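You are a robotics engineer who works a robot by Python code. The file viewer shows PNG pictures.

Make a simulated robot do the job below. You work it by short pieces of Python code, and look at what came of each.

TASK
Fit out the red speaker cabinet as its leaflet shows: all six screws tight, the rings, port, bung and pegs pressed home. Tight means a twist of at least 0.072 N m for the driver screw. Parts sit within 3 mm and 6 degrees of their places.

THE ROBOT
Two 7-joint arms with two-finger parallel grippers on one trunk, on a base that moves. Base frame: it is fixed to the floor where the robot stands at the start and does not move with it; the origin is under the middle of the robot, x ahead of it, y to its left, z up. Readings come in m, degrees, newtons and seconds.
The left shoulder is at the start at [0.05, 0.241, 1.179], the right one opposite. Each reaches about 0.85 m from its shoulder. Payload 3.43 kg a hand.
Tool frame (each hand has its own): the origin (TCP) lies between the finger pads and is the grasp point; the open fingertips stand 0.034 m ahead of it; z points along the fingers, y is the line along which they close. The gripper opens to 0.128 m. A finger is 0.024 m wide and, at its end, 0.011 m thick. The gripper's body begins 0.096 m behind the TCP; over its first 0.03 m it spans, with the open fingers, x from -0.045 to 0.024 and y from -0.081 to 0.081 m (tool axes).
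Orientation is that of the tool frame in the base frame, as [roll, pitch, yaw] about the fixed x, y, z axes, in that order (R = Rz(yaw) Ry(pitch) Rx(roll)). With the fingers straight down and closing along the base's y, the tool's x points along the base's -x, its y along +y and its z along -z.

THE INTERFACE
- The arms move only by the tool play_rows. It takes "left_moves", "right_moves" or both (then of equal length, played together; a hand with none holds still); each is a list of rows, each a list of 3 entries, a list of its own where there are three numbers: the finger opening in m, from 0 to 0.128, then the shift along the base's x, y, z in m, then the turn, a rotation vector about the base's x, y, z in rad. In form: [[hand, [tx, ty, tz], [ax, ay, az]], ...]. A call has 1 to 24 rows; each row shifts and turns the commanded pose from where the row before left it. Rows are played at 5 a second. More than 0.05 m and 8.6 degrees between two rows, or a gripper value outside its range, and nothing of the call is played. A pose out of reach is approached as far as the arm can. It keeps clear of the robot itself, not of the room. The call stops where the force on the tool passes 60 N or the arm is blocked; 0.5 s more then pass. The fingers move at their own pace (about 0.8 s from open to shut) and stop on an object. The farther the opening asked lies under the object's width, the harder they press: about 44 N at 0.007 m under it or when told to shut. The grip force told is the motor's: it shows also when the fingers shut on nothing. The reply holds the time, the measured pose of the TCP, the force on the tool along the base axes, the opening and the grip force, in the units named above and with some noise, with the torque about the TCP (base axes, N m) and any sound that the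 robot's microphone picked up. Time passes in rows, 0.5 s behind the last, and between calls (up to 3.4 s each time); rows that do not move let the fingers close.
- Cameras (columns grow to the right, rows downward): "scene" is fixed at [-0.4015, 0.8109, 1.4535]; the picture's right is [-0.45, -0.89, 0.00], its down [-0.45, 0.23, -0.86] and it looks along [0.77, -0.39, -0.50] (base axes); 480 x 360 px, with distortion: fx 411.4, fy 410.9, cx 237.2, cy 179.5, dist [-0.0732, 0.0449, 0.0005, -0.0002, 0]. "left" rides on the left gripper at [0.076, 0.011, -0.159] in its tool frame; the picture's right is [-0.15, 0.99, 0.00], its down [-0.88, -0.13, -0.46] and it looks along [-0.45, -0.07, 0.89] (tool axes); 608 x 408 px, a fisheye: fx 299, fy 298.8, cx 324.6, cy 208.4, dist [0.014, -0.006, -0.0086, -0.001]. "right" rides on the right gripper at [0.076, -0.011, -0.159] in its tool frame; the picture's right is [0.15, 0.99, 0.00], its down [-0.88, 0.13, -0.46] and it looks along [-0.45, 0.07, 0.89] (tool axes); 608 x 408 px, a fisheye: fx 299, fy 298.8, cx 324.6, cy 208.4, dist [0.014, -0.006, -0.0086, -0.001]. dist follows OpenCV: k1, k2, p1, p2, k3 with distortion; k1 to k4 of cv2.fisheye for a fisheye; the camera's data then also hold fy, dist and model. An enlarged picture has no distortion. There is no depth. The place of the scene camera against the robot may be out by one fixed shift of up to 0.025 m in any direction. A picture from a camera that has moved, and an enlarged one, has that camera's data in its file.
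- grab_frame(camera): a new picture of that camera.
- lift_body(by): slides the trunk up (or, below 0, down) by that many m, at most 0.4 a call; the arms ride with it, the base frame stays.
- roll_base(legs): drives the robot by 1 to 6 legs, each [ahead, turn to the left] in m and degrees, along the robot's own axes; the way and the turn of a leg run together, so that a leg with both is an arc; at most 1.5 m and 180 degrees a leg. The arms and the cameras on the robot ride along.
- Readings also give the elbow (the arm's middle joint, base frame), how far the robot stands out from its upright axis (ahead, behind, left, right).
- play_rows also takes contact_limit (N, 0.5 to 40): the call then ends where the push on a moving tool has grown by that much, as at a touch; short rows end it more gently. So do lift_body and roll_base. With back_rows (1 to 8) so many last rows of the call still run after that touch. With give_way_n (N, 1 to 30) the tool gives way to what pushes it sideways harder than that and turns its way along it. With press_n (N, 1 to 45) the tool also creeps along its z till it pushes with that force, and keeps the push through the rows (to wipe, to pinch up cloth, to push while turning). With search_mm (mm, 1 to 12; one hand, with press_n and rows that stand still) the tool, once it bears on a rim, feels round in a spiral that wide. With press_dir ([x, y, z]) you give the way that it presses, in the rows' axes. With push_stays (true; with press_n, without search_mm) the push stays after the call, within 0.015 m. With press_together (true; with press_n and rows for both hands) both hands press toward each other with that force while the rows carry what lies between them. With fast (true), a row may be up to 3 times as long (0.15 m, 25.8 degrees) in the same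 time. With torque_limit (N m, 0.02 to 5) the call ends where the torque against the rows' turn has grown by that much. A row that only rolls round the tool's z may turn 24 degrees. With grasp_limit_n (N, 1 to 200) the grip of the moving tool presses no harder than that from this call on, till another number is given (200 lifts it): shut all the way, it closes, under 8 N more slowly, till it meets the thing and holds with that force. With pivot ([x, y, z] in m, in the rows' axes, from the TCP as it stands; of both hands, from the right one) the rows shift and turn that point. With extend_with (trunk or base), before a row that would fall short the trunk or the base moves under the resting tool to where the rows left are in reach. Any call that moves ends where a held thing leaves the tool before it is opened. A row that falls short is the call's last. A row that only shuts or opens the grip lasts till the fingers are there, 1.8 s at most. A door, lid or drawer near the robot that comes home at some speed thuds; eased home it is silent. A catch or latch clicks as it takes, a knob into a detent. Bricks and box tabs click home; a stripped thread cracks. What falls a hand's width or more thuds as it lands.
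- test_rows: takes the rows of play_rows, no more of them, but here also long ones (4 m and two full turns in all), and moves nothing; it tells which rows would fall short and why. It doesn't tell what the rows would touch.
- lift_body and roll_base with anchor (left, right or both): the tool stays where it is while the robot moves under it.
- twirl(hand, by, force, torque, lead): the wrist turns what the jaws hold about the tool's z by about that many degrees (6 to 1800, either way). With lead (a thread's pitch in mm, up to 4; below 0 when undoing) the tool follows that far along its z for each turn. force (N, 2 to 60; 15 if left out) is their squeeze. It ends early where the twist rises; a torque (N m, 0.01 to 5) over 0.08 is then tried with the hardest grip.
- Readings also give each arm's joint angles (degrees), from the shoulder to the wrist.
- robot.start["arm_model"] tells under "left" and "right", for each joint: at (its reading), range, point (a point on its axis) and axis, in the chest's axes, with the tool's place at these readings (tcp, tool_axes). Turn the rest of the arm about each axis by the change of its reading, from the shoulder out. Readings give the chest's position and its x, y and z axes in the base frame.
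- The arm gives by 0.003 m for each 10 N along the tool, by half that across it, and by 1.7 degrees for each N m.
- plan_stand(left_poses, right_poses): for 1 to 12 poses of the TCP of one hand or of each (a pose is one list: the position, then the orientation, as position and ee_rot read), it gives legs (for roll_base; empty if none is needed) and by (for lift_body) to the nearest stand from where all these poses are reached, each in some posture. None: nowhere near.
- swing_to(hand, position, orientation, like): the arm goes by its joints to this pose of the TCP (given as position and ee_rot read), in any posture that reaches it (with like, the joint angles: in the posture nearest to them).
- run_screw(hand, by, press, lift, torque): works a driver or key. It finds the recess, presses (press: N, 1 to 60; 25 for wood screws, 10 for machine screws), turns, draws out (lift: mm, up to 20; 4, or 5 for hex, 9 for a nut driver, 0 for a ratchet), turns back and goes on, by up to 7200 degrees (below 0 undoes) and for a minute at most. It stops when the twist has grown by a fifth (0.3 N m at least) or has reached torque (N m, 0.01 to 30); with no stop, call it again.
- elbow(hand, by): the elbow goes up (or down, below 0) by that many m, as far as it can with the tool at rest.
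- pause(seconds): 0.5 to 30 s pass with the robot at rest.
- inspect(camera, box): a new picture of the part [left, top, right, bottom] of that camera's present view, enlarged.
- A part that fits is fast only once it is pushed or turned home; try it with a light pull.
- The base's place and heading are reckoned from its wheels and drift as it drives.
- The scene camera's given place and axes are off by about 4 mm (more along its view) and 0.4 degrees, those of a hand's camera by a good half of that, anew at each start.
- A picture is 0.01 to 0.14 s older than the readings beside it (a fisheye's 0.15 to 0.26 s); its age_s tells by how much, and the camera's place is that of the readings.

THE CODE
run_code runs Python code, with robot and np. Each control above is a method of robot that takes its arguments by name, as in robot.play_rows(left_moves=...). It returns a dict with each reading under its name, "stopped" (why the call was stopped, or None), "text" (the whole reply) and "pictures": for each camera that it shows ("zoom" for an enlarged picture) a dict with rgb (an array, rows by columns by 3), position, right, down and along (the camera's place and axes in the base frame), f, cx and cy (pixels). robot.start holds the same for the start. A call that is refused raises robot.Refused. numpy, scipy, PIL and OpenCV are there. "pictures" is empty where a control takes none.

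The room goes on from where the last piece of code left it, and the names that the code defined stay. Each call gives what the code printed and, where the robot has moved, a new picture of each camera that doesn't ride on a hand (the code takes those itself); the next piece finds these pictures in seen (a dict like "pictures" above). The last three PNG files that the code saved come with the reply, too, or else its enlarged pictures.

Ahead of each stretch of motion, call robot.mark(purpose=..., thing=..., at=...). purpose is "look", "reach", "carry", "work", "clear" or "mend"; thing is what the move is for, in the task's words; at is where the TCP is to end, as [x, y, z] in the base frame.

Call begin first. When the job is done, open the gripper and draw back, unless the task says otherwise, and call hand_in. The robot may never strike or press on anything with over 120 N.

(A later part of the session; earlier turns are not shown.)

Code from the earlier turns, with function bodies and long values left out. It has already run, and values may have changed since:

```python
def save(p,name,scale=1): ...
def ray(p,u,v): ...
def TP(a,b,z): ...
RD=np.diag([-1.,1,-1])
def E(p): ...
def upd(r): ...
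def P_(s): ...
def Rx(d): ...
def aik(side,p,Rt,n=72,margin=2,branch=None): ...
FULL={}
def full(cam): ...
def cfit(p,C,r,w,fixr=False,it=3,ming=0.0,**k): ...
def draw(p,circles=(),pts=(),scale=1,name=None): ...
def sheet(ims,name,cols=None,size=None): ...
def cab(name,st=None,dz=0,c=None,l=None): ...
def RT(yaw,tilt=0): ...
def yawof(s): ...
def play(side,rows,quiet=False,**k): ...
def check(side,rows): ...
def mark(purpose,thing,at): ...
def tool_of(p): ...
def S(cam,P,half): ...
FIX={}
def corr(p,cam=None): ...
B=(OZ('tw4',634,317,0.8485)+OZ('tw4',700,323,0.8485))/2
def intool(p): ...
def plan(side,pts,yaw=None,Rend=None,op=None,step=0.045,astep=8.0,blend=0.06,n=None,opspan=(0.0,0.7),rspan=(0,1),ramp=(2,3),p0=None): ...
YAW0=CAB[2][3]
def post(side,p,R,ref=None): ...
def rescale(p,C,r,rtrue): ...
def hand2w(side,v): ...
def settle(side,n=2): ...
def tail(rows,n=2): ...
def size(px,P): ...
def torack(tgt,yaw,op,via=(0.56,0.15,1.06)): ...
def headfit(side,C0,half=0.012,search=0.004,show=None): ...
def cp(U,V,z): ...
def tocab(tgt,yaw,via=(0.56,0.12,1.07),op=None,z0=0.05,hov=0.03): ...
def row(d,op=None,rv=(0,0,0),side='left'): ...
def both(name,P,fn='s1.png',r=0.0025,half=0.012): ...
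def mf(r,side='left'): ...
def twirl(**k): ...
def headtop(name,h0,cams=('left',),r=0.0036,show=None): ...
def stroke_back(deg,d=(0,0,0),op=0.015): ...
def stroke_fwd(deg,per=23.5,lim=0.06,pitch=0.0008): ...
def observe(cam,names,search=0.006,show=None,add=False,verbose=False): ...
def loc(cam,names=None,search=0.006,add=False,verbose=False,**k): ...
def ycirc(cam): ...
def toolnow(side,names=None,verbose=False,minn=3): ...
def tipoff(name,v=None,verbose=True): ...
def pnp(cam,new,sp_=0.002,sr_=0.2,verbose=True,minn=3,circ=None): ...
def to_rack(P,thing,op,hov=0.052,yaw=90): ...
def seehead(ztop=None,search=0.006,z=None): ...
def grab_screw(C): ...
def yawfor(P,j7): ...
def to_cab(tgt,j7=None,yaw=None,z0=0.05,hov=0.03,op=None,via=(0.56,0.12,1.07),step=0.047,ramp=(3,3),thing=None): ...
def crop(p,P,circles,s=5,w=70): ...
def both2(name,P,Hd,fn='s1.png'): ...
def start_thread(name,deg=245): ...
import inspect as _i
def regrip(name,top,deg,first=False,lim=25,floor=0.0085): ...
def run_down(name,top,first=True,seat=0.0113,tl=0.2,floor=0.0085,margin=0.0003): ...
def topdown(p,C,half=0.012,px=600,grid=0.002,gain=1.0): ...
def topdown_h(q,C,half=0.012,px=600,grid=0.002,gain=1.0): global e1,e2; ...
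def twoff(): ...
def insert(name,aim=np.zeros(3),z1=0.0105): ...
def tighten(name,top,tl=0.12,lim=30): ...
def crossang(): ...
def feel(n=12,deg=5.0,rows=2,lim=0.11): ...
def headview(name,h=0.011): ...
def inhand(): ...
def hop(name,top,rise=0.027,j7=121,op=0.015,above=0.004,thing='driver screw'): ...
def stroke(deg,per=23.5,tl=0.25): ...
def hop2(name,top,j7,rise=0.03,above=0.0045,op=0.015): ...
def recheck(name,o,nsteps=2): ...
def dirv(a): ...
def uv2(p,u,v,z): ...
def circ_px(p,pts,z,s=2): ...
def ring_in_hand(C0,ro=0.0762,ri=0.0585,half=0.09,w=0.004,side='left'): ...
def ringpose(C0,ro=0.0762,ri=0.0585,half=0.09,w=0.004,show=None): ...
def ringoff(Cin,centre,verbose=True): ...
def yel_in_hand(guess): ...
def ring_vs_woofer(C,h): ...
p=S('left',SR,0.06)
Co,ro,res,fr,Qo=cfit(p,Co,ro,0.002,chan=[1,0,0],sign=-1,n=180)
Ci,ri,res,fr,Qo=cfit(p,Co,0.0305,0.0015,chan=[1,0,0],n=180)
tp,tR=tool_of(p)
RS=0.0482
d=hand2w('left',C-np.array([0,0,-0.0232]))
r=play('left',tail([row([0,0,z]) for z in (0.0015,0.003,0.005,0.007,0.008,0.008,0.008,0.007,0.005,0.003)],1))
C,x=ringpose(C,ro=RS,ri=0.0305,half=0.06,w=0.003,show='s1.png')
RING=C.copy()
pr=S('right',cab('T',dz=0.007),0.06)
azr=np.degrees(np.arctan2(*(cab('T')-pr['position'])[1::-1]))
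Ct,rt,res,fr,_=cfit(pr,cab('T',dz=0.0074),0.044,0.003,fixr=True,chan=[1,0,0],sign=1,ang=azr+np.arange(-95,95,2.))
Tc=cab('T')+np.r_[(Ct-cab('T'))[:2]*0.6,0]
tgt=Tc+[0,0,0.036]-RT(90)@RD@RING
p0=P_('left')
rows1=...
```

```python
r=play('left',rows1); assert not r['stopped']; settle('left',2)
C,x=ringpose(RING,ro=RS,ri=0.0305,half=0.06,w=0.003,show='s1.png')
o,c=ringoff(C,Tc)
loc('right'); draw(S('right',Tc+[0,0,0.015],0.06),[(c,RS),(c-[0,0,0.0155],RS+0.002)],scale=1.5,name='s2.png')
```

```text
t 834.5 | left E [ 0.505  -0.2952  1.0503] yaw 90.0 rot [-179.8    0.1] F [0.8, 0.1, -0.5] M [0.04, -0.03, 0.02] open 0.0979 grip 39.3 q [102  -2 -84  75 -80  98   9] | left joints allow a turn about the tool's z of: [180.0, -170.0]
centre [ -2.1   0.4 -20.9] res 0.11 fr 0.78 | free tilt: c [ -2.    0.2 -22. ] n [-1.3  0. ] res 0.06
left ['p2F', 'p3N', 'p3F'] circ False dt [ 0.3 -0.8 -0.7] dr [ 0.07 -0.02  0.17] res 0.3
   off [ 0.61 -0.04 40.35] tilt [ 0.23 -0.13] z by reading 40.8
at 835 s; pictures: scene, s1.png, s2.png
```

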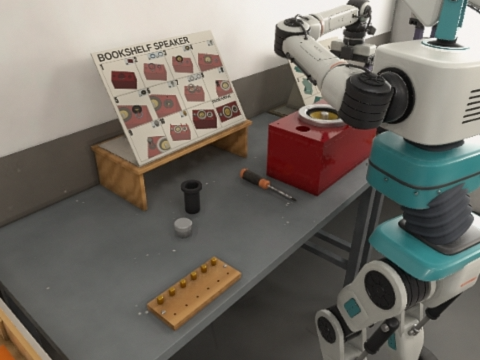

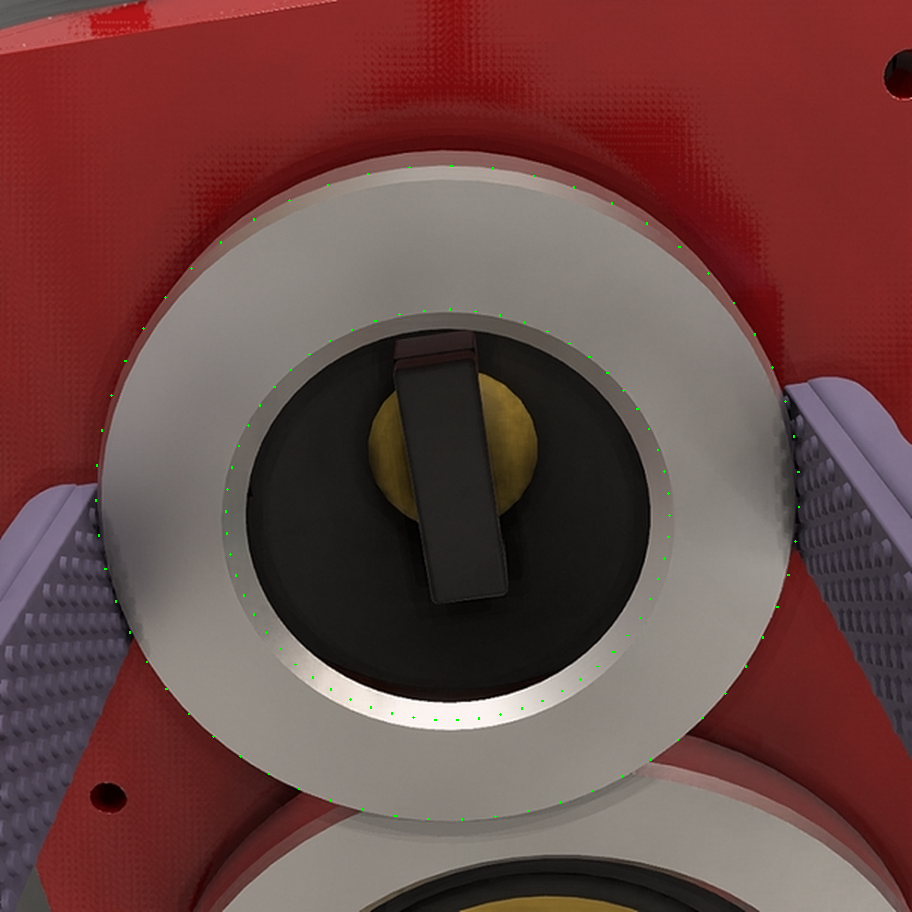

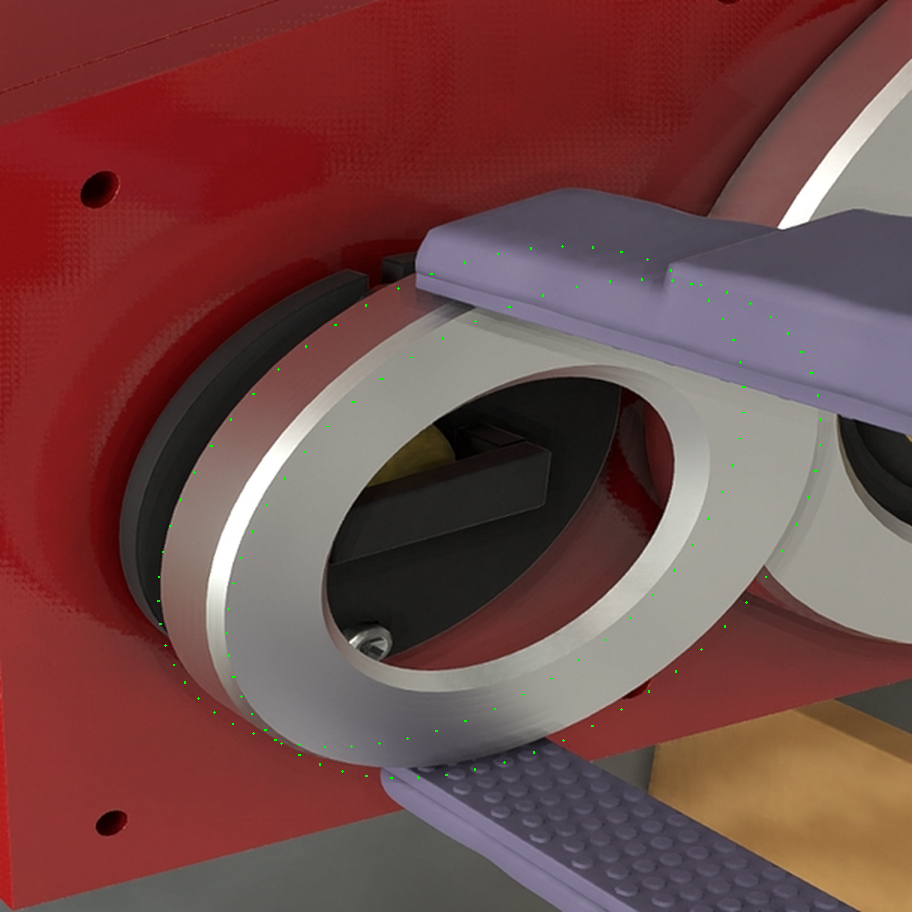

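```python
q=intool(S('left',P_('left')+hand2w('left',RING),0.06))
Cl,rl,res,fr,Ql=cfit(q,RING-[0,0,0.003],0.0285,0.0015,chan=[1,0,0],sign=1,n=180); print(Cl*1000,rl,res,fr)
RL=rl
o,c=ringoff(RING,Tc)
sheet([draw(q,[(RING,RS),(RING-[0,0,0.003],rl)]),draw(S('right',Tc+[0,0,0.015],0.06),[(c,RS),(c-[0,0,0.0155],RS+0.002)])],'s1.png')
```

```text
[ -0.2114   0.0523 -26.2559] 0.028618002927498554 0.026207566187173847 1.0
left ['p2F', 'p3N', 'p3F'] circ False dt [ 0.2 -0.8 -0.7] dr [ 0.07 -0.02  0.17] res 0.3
   off [ 0.91  1.93 38.05] tilt [ 0.23 -0.13] z by reading 38.5
at 835 s; pictures: s1.png
```

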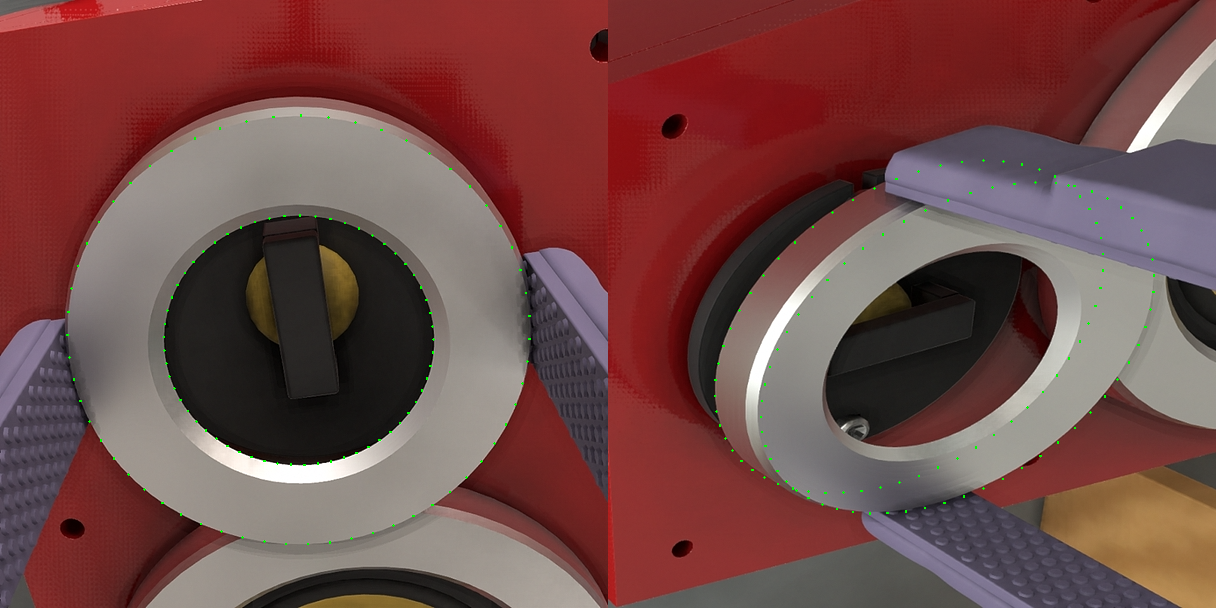

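```python
mark('work','small trim ring',Tc+[0,0,0.0405])
r=play('left',tail([row([-o[0],-o[1],-0.004]),row([0,0,-0.005]),row([0,0,0.0255-o[2]+0.009])],3),contact_limit=4)
o,c=ringoff(RING,Tc); assert np.hypot(*o[:2])<0.0016 and not r['stopped']
rows=[row([-o[0]*0.7,-o[1]*0.7,-0.001])]+[row([0,0,-0.0015])]*6
r=play('left',tail(rows,1),contact_limit=4)
o,c=ringoff(RING,Tc)
loc('right'); draw(S('right',Tc+[0,0,0.015],0.06),[(c,RS),(c-[0,0,0.0165],RS+0.002)],scale=1.5,name='s2.png')
```

```text
t 836.4 | left E [ 0.5043 -0.2956  1.0362] yaw 90.1 rot [-179.9    0.1] F [0.0, 0.6, -0.6] M [0.0, -0.01, 0.02] open 0.0979 grip 39.3 q [100  -2 -85  76 -81  97   9] | left_mean force: [-0.03, 0.33, -0.73] | right_mean force: [0.17, -0.09, -0.14] | left joints allow a turn about the tool's z of: [180.0, -180.0]
left ['p2F', 'p3N', 'p3F'] circ False dt [ 0.9 -0.2 -0.9] dr [ 0.05 -0.04  0.14] res 0.1
   off [ 0.89  0.96 24.27] tilt [ 0.2  -0.19] z by reading 24.1
t 838.4 | left E [ 0.5053 -0.2971  1.0297] yaw 90.0 rot [-179.9    0. ] F [1.0, -1.6, -0.7] M [0.02, -0.06, 0.01] open 0.0979 grip 39.8 q [100  -2 -86  76 -82  96   9] | left joints allow a turn about the tool's z of: [180.0, -180.0] | heard: snap | stopped in row 8 (left hand): the force on the tool changed by as much as was asked; the commanded pose now lies on the row's line, as far along as the tool got | STOPPED: stopped in row 8 (left hand): the force on the tool changed by as much as was asked; the commanded pose now lies on the row's line, as far along as the tool got
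left ['p2F', 'p3N', 'p3F'] circ False dt [0.2 0.5 0.5] dr [ 0.06 -0.01  0.13] res 0.1
   off [ 0.16 -1.2  17.61] tilt [ 0.16 -0.17] z by reading 17.6
at 838 s; pictures: scene, s2.png
```

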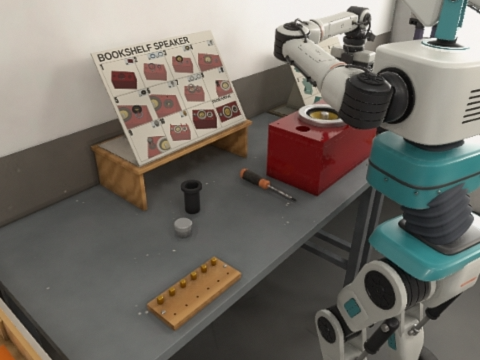

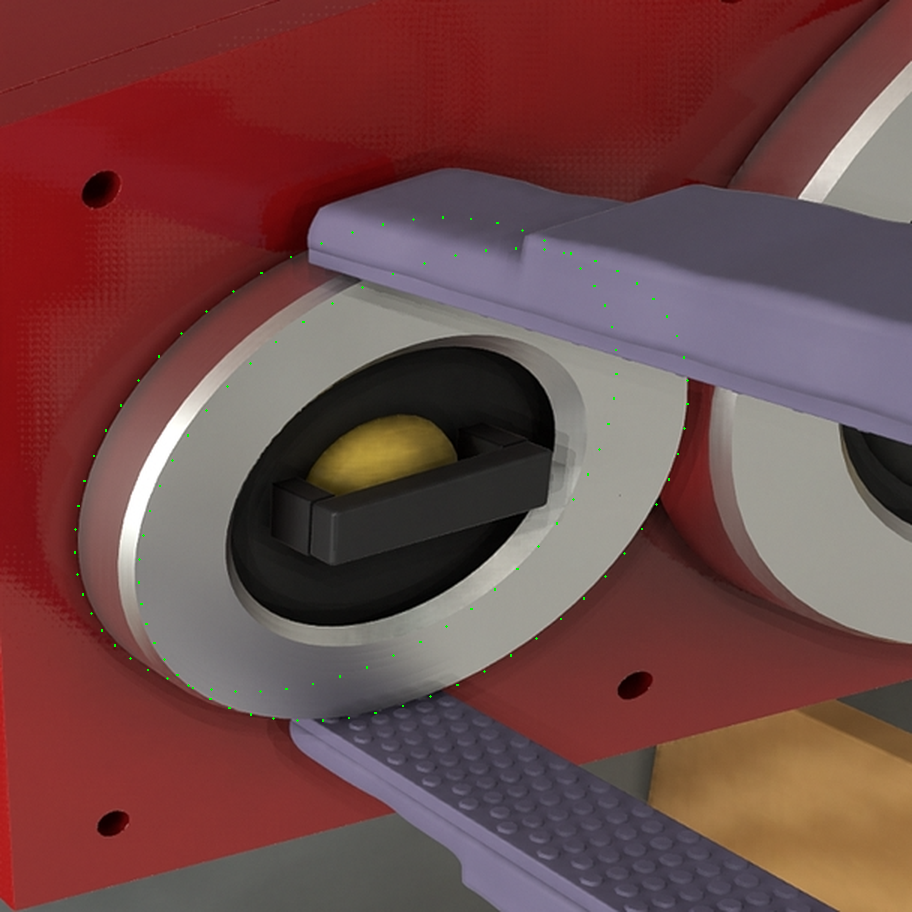

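```python
def press_pull(down=0.0045,up=0.002):
    r=play('left',tail([row([0,0,-down/2])]*2,2),quiet=True); F1=mf(r); h=r.get('heard'); z1=P_('left')[2]
    r=play('left',tail([row([0,0,(down+up)/2])]*2,3),quiet=True); F2=mf(r)
    print('press',F1,h,'pull',F2,r.get('heard'),'dz %.1f'%((P_('left')[2]-z1)*1000),r['stopped']); return F1,F2
F1,F2=press_pull()
o,c=ringoff(RING,Tc)
loc('right'); draw(S('right',Tc+[0,0,0.015],0.06),[(c,RS)],scale=1.5,name='s2.png')
```

```text
press [-0.65 -2.59  6.7 ] None pull [-1.42 -3.26 -7.78] None dz 0.1 None
left ['p2F', 'p3N', 'p3F'] circ False dt [0.1 0.4 0.4] dr [ 0.07 -0.01  0.12] res 0.2
   off [ 0.17 -1.2  17.62] tilt [ 0.21 -0.16] z by reading 17.6
at 840 s; pictures: scene, s2.png
```

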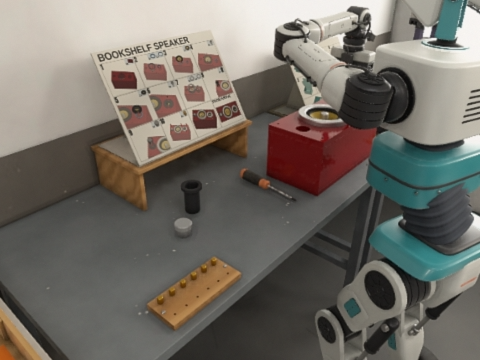

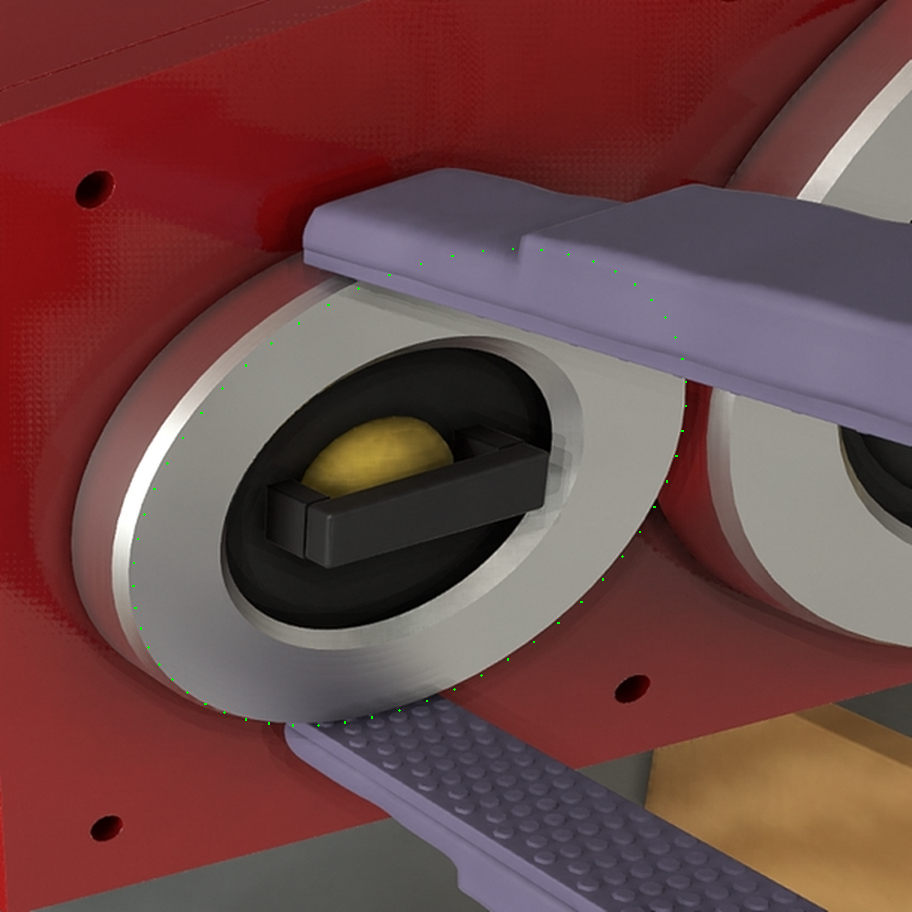

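```python
PT=TP(0.623,0.277,0.900); g=PT+[0,0,0.0245]
mark('clear','small trim ring',Tc+[0,0,0.09])
play('left',[row([0,0,-0.0025],op=0.112)],quiet=True)
mark('reach','port',g); p0=P_('left'); yw=90
rows=plan('left',[p0+[0,0,0.055],TP(0.55,0.10,1.085),TP(0.61,0.26,1.03),g+[0,0,0.07],g+[0,0,0.03]],yaw=(yw-yawof('left'),),op=0.075,blend=0.08,step=0.045,opspan=(0.12,1),ramp=(2,3))
assert check('left',rows); print(len(rows),post('left',g,RT(yw)))
r=play('left',tail(rows,3) if len(rows)<=21 else rows)
if len(rows)>21: settle('left',2)
FIX.pop('left',None); p=S('left',PT-[0,0,0.02],0.06); draw(p,[(PT,0.0275)],scale=1.5,name='s1.png')
r_=robot.inspect(camera='scene',box=[152,160,232,220]); save(r_['pictures']['zoom'],'s2.png',2)
```

```text
18 [ 104.8797   94.4285 -107.3076  107.428   -91.8361   87.9866  -56.2692]
t 845.4 | left E [0.6221 0.278  0.9544] yaw 90.0 rot [-179.8    0. ] F [0.4, 0.3, 0.0] M [0.0, 0.03, 0.01] open 0.0751 grip 0.0 q [ 86  95 -85 108 -89  92 -56] | left_mean force: [0.1, 0.04, -0.2] | right_mean force: [-0.12, 0.15, -0.08] | left joints allow a turn about the tool's z of: [110.0, -220.0]
at 845 s; pictures: scene, s1.png, s2.png
```

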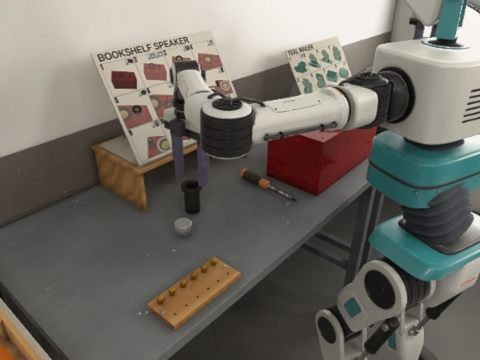

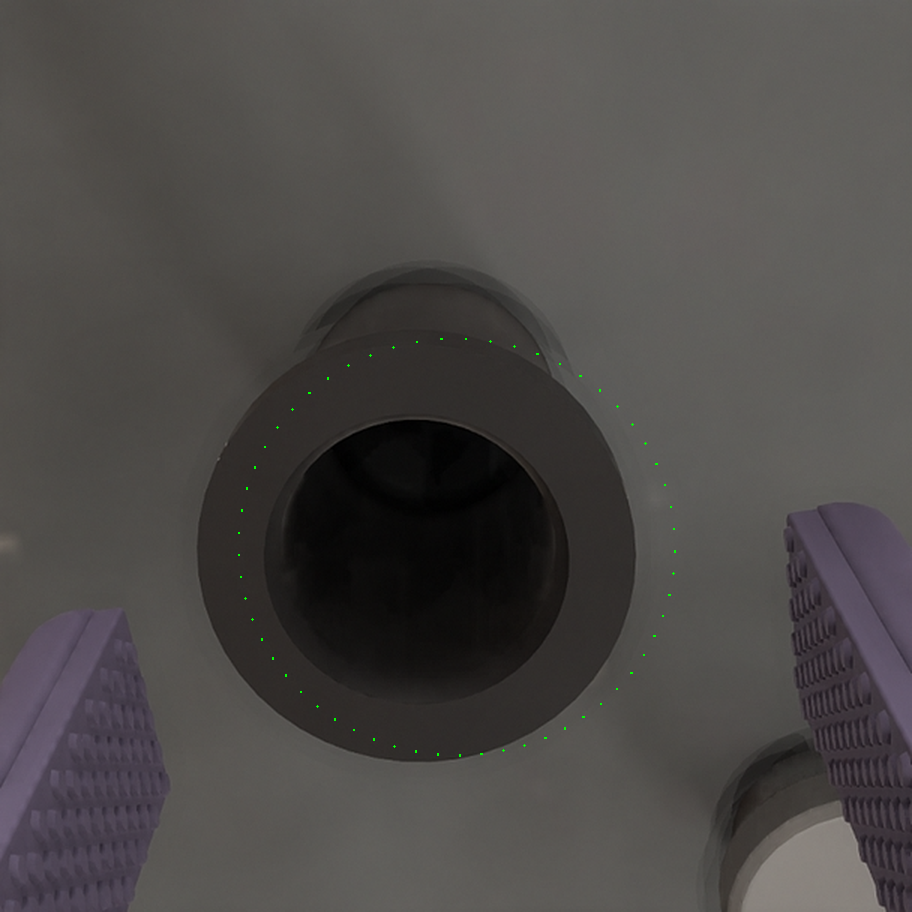

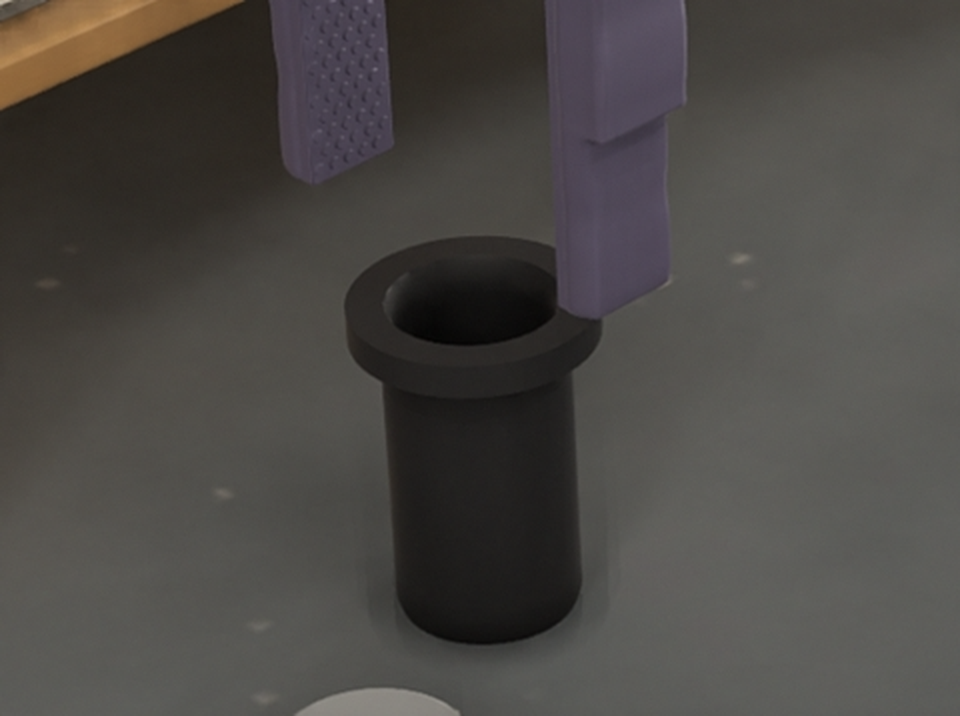

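```python
Cp,rp=circ_px(p,[(197,550),(420,333),(636,550),(420,762)],0.9,s=1.5)
Cp,rp,res,fr,Qp=cfit(p,Cp,rp,0.0015,chan=[1,1,1],sign=1,ang=YAW0+90+np.arange(-130,130,2.)); print(E(Cp),rp,res,fr)
ps=corr(r_['pictures']['zoom'])
def scene_top(z):
    return circ_px(ps,[(345,308),(480,236),(470,367),(380,349),(545,247)],z)
for z in (0.898,0.900,0.902):
    Cs,rs=scene_top(z)
    def lowz(u,v,r):
        o_,d_=ray(ps,u/2,v/2); az=(ps['position']-Cs)*[1,1,0]; az/=np.linalg.norm(az); P=Cs+az*r
        t=np.linalg.norm((P-o_)[:2])/np.linalg.norm(d_[:2]); return (o_+d_*t)[2]
    rt=rs*(190/257)*1.02
    print(z,'r scene %.4f'%rs,'r left %.4f'%(rp*(p['position'][2]-z)/(p['position'][2]-0.9)),'flange t %.4f'%(z-lowz(472,398,rs)),'H %.4f'%(z-lowz(489,644,rt)),'rt %.4f'%rt)
```

```text
[0.6282 0.277  0.9   ] 0.027691311555066156 0.021600660232091312 0.9448818897637795
Traceback (most recent call last):
  File "code196", line 4, in <module>
    ps=corr(r_['pictures']['zoom'])
  File "code32", line 8, in corr
    cam=cam or p['cam']; x=CAL[cam]; raw=rawof(p)
               ~^^^^^^^
KeyError: 'cam'
at 845 s; pictures: none, as the robot has not moved
```

```python
z_=dict(r_['pictures']['zoom']); z_['cam']='scene'
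try: ps=corr(z_)
except Exception as e: print(e); ps=z_
for z in (0.896,0.900,0.904):
    Cs,rs=circ_px(ps,[(345,308),(480,236),(470,367),(380,349),(545,247)],z)
    def lowz(u,v,r):
        o_,d_=ray(ps,u/2,v/2); az=(ps['position']-Cs)*[1,1,0]; az/=np.linalg.norm(az); P=Cs+az*r
        t=np.linalg.norm((P-o_)[:2])/np.linalg.norm(d_[:2]); return (o_+d_*t)[2]
    rt=rs*(190/257)*1.02
    print(z,E(Cs),'r scene %.4f'%rs,'r left %.4f'%(rp*(p['position'][2]-z)/(p['position'][2]-0.9)),'flange t %.4f'%(z-lowz(472,398,rs)),'H %.4f'%(z-lowz(489,644,rt)),'rt %.4f'%rt)
```

```text
0.896 [0.6331 0.2805 0.896 ] r scene 0.0279 r left 0.0282 flange t 0.0082 H 0.0782 rt 0.0211
0.9 [0.628 0.285 0.9  ] r scene 0.0277 r left 0.0277 flange t 0.0081 H 0.0776 rt 0.0209
0.904 [0.623  0.2894 0.904 ] r scene 0.0275 r left 0.0272 flange t 0.0080 H 0.0770 rt 0.0208
at 845 s; pictures: none, as the robot has not moved
```

```python
def disc_in_hand(C0,r,w=0.003,sign=1,chan=[1,1,1],ang=np.arange(-125,125,2.),half=0.04,show=None):
    q=intool(S('left',P_('left')+hand2w('left',C0),half))
    C,r_,res,fr,Q=cfit(q,np.array(C0,float),r,w,chan=chan,sign=sign,ang=ang,ming=0.3); C=rescale(q,C,r_,r)
    print('centre',np.round(C*1000,2),'res %.2f fr %.2f n %d'%(res,fr,len(Q)))
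    if show: draw(q,[(C,r)],scale=1.5,name=show)
    return C,q
tp,tR=tool_of(p); v=RD@tR.T@(rescale(p,Cp,rp,0.028)-tp); print(v)
want=np.array([0,0,-0.028]); d=hand2w('left',v-want)
r=play('left',tail([row([d[0]*0.7,d[1]*0.7,d[2]*0.2]),row([d[0]*0.3,d[1]*0.3,d[2]*0.3]),row([0,0,d[2]*0.3]),row([0,0,d[2]*0.2])],3))
C,q=disc_in_hand(want,0.028,show='s1.png')
```

```text
[-0.0035 -0.0059 -0.0579]
t 846.9 | left E [0.6279 0.2749 0.9239] yaw 90.0 rot [-179.8    0. ] F [0.2, 0.9, -0.4] M [-0.01, 0.03, -0.02] open 0.0751 grip 0.0 q [ 83  93 -87 107 -91  86 -56] | left_mean force: [-0.26, 0.2, -0.39] | right_mean force: [0.12, -0.2, 0.05] | left joints allow a turn about the tool's z of: [110.0, -220.0]
centre [  0.96   0.05 -27.12] res 0.02 fr 0.95 n 125
at 847 s; pictures: scene, s1.png
```

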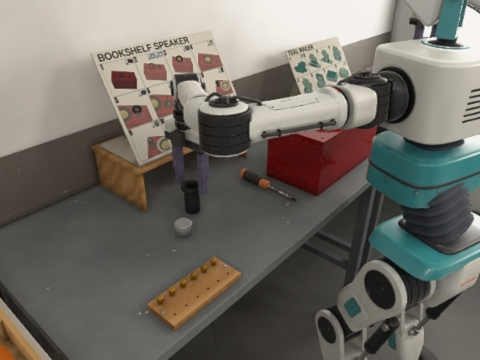

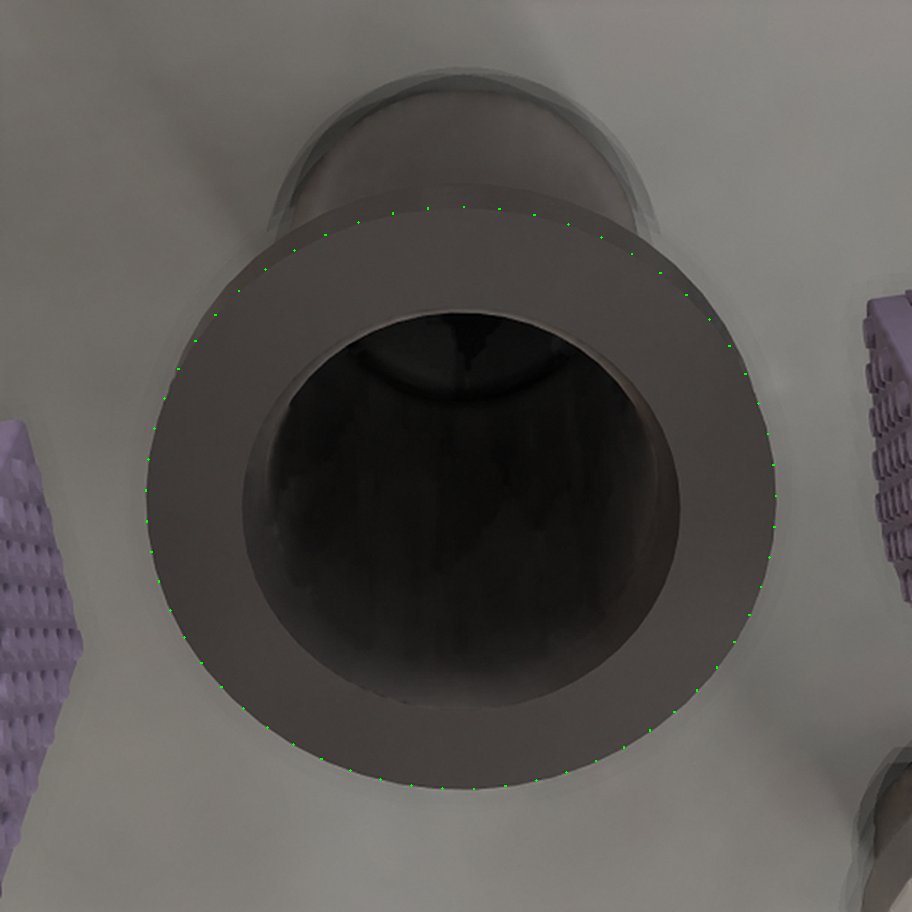

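```python
d=hand2w('left',[C[0]*0.8,C[1],0.0005])
r=play('left',[row(d),row([0,0,0],op=0.045),row([0,0,0],op=0.045)])
C,q=disc_in_hand([0,0,-0.0275],0.028)
mark('carry','port',cab('port',dz=0.036))
r=play('left',tail([row([0,0,z]) for z in (0.0015,0.003,0.005,0.007,0.008,0.008,0.008,0.007,0.005,0.003)],1))
C,q=disc_in_hand(C,0.028,show='s1.png')
```

```text
t 848.0 | left E [0.6282 0.2761 0.9254] yaw 90.0 rot [-179.8    0. ] F [0.1, 0.7, 0.5] M [-0.02, 0.03, 0.01] open 0.0540 grip 39.6 q [ 83  94 -87 107 -91  86 -56] | left_mean force: [0.27, 0.13, -0.01] | right_mean force: [-0.31, -0.08, 0.28] | left joints allow a turn about the tool's z of: [110.0, -220.0]
centre [  0.22  -0.13 -28.3 ] res 0.02 fr 0.77 n 124
t 850.3 | left E [0.6272 0.2746 0.9785] yaw 90.0 rot [-179.8    0. ] F [0.4, 0.1, -1.3] M [0.02, 0.0, 0.01] open 0.0540 grip 39.4 q [ 87  93 -80 107 -88  96 -56] | left joints allow a turn about the tool's z of: [110.0, -220.0]
centre [  0.24  -0.02 -28.12] res 0.03 fr 0.74 n 125
at 850 s; pictures: scene, s1.png
```

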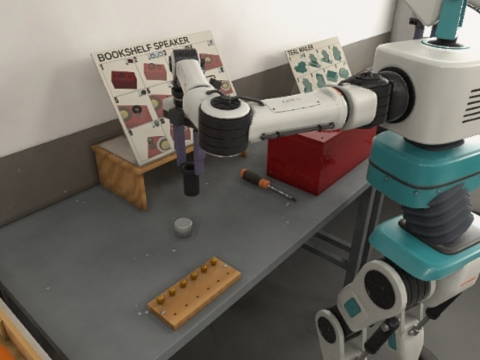

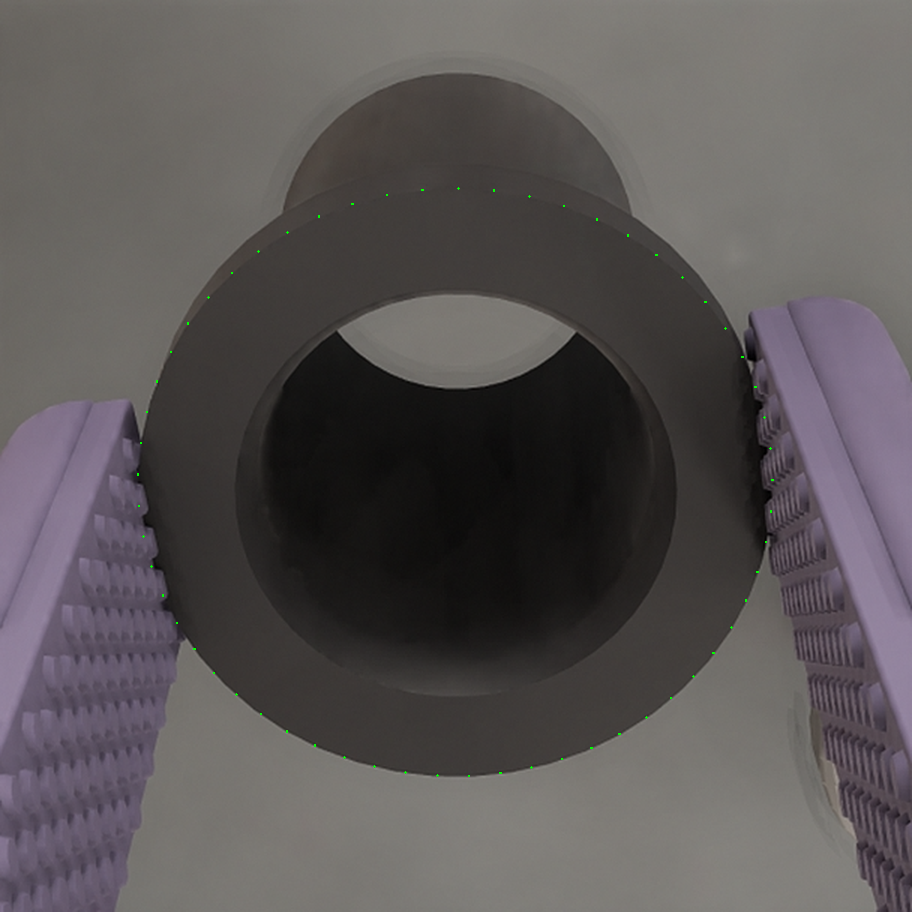

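```python
PORT=C.copy()
def port_bottom(show=None,sign=1):
    B0=PORT-[0,0,0.078]; q=intool(S('left',P_('left')+hand2w('left',B0),0.035))
    Bo,ro_,res,fr,Q=cfit(q,B0,0.021,0.003,chan=[1,1,1],sign=sign,ang=180+np.arange(-60,60,2.),ming=0.3)
    print('bottom',np.round(Bo*1000,2),'r %.2f res %.2f'%(ro_*1000,res))
    if show: draw(q,[(Bo,ro_)],scale=1.5,name=show)
    return Bo,ro_
Bo,rb=port_bottom('s1.png')
tgt=cab('port',dz=0.012+0.106); print(E(tgt),E(cab('p1N'))); p0=P_('left')
rows=plan('left',[p0+[0,0,0.05],TP(0.58,0.16,1.115),TP(0.53,0.03,1.135),tgt+[0,0,0.022],tgt],blend=0.06,step=0.028,ramp=(4,3))
print(len(rows),check('left',rows))
```

```text
bottom [   0.96   -0.18 -106.12] r 21.25 res 0.01
[ 0.5058 -0.0459  1.1069] [ 0.4319 -0.0278  0.9889]
19 True
at 850 s; pictures: scene, s1.png
```

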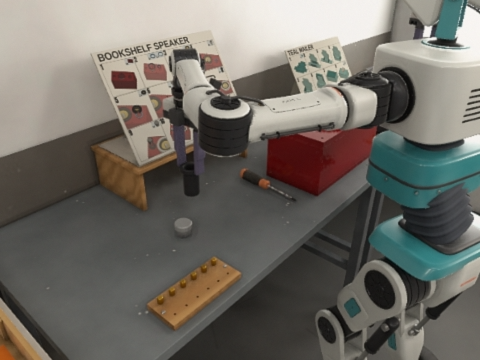

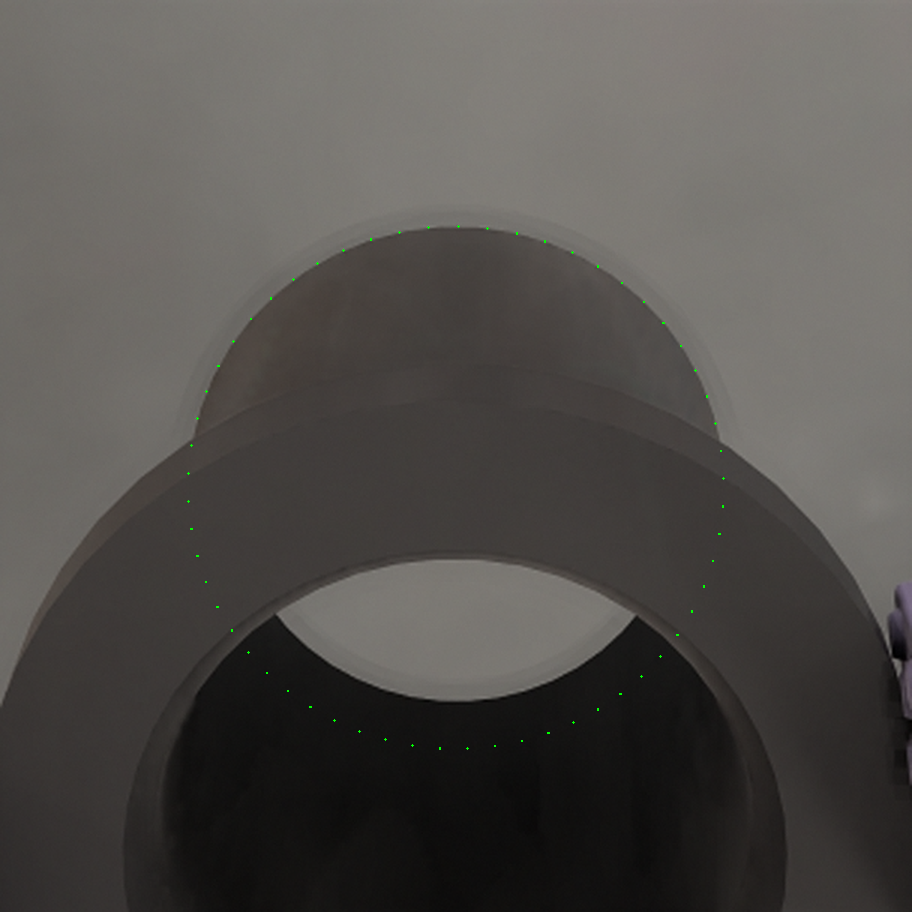

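```python
r=play('left',tail(rows,3)); assert not r['stopped']
C,q=disc_in_hand(PORT,0.028)
tp,tR=toolnow('left',verbose=True)
p=S('left',cab('port',dz=0.005),0.04); azp=np.degrees(np.arctan2(*(p['position']-cab('port'))[1::-1]))
B=tp+tR@RD@Bo
draw(p,[(B,rb),(cab('port'),0.0215)],scale=1.5,name='s1.png'); print(E(B-cab('port'))*1000)
```

```text
t 852.2 | left E [0.604  0.2238 1.0711] yaw 90.0 rot [-179.5    0.2] F [0.4, -0.4, -0.1] M [-0.05, 0.02, 0.0] open 0.0449 grip 0.1 q [ 96  86 -72 111 -81 112 -43] | left joints allow a turn about the tool's z of: [130.0, -210.0] | heard: thud | stopped in row 8 (left hand): the held thing left the tool; the commanded pose is now the measured one | STOPPED: stopped in row 8 (left hand): the held thing left the tool; the commanded pose is now the measured one
Traceback (most recent call last):
  File "code201", line 2, in <module>
    r=play('left',tail(rows,3)); assert not r['stopped']
                                        ^^^^^^^^^^^^^^^^
AssertionError
at 852 s; pictures: scene
```

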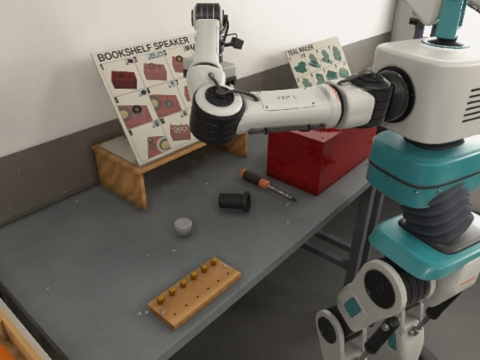

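```python
a=robot.inspect(camera='scene',box=[195,150,315,240])['pictures']['zoom']
r=upd(robot.pause(seconds=1.5)); FULL.clear(); print(r.get('heard'))
b=robot.inspect(camera='scene',box=[195,150,315,240])['pictures']['zoom']
sheet([np.asarray(a['rgb']).astype(np.uint8),np.asarray(b['rgb']).astype(np.uint8)],'s1.png',size=720)
FIX.pop('left',None); save(full('left'),'s2.png',2)
```

```text
None
at 854 s; pictures: scene, s1.png, s2.png
```

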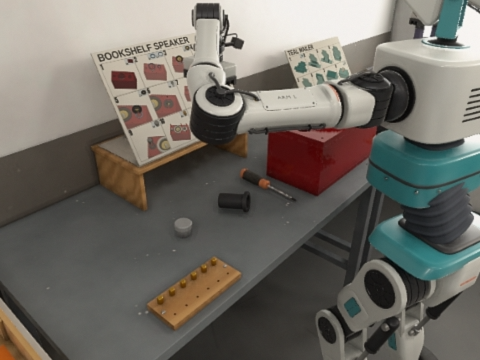

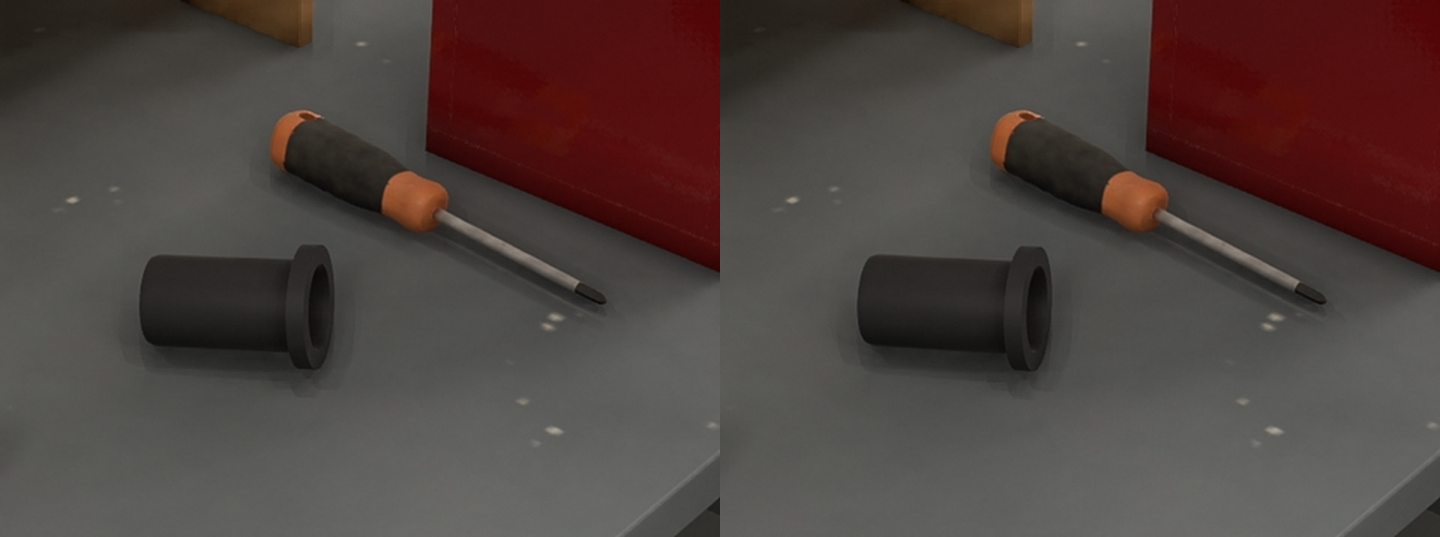

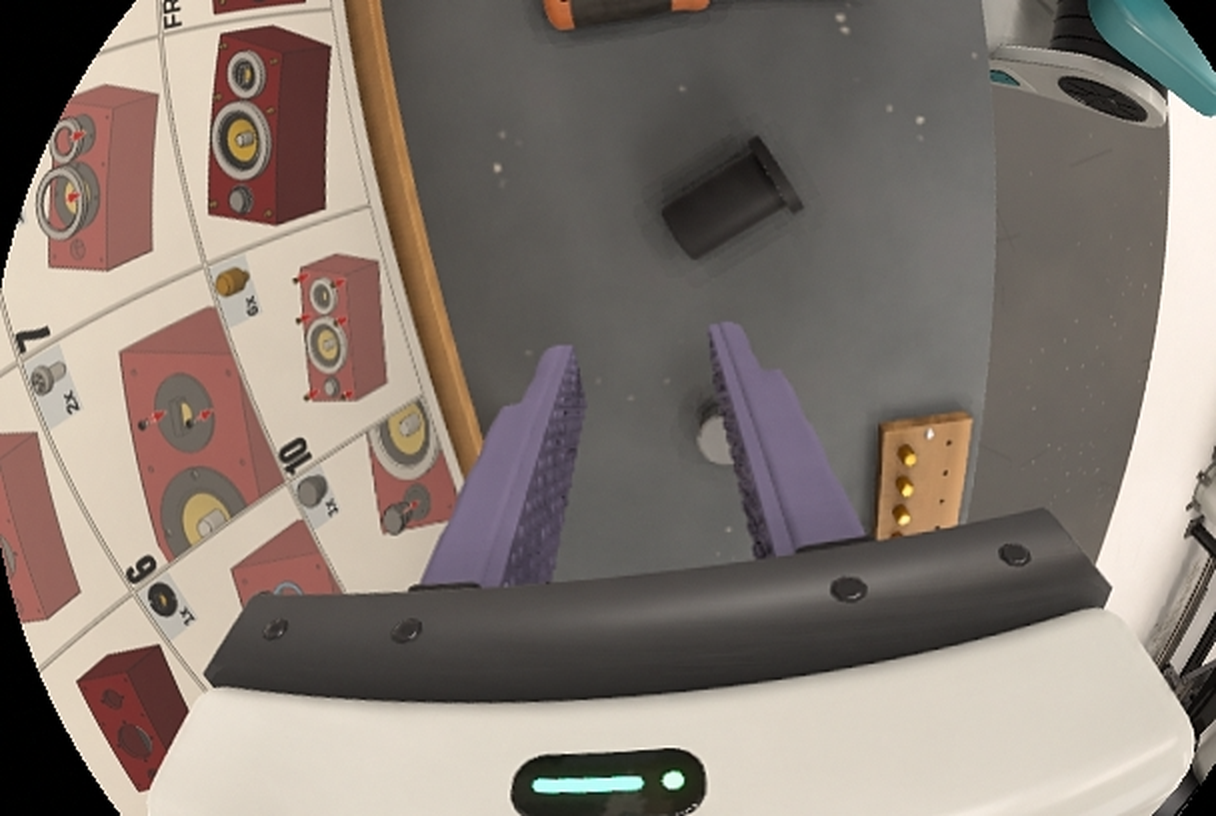

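```python
f=corr(FULL['left'],'left')
p=S('left',TP(0.55,0.17,0.845),0.06); draw(p,[],scale=1.5,name='s1.png')
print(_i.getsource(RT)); print(RD); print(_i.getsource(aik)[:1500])
print({k:v for k,v in robot.start['arm_model']['left'].items()} if isinstance(robot.start['arm_model']['left'],dict) else robot.start['arm_model']['left'])
```

```text
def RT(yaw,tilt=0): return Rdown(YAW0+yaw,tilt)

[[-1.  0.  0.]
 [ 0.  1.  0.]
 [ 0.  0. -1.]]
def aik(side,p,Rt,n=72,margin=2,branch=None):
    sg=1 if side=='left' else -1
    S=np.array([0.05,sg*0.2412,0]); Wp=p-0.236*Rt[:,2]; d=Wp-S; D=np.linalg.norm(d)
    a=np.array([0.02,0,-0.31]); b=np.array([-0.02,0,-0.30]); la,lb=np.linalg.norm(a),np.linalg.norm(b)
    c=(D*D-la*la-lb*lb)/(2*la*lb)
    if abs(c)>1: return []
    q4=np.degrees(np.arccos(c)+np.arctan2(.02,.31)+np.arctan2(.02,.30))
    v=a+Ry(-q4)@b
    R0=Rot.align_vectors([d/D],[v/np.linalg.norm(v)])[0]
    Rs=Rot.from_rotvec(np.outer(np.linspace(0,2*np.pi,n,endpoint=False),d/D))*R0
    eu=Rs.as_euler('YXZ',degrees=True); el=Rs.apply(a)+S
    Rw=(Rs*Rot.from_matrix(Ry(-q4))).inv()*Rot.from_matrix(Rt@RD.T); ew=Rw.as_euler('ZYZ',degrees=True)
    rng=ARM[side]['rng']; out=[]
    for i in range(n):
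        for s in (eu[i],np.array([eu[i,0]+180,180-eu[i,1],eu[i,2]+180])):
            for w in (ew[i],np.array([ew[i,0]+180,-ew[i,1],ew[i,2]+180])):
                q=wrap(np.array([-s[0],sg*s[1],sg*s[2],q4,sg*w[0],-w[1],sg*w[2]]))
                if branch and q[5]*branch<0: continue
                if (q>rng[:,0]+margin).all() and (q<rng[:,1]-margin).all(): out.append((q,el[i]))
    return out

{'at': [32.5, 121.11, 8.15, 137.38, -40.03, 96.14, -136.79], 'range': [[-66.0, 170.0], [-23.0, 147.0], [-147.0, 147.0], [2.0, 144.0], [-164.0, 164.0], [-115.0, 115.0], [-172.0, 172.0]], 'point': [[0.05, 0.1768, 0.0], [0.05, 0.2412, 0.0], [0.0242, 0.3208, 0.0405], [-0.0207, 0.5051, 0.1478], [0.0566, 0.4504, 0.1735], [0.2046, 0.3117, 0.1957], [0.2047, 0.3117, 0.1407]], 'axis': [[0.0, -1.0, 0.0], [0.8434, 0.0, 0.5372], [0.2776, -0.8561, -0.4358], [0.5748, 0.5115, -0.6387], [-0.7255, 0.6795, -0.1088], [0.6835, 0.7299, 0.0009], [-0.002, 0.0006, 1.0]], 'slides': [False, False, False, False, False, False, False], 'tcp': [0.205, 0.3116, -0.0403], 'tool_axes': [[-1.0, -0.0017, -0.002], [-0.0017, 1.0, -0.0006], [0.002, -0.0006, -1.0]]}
at 854 s; pictures: s1.png
```

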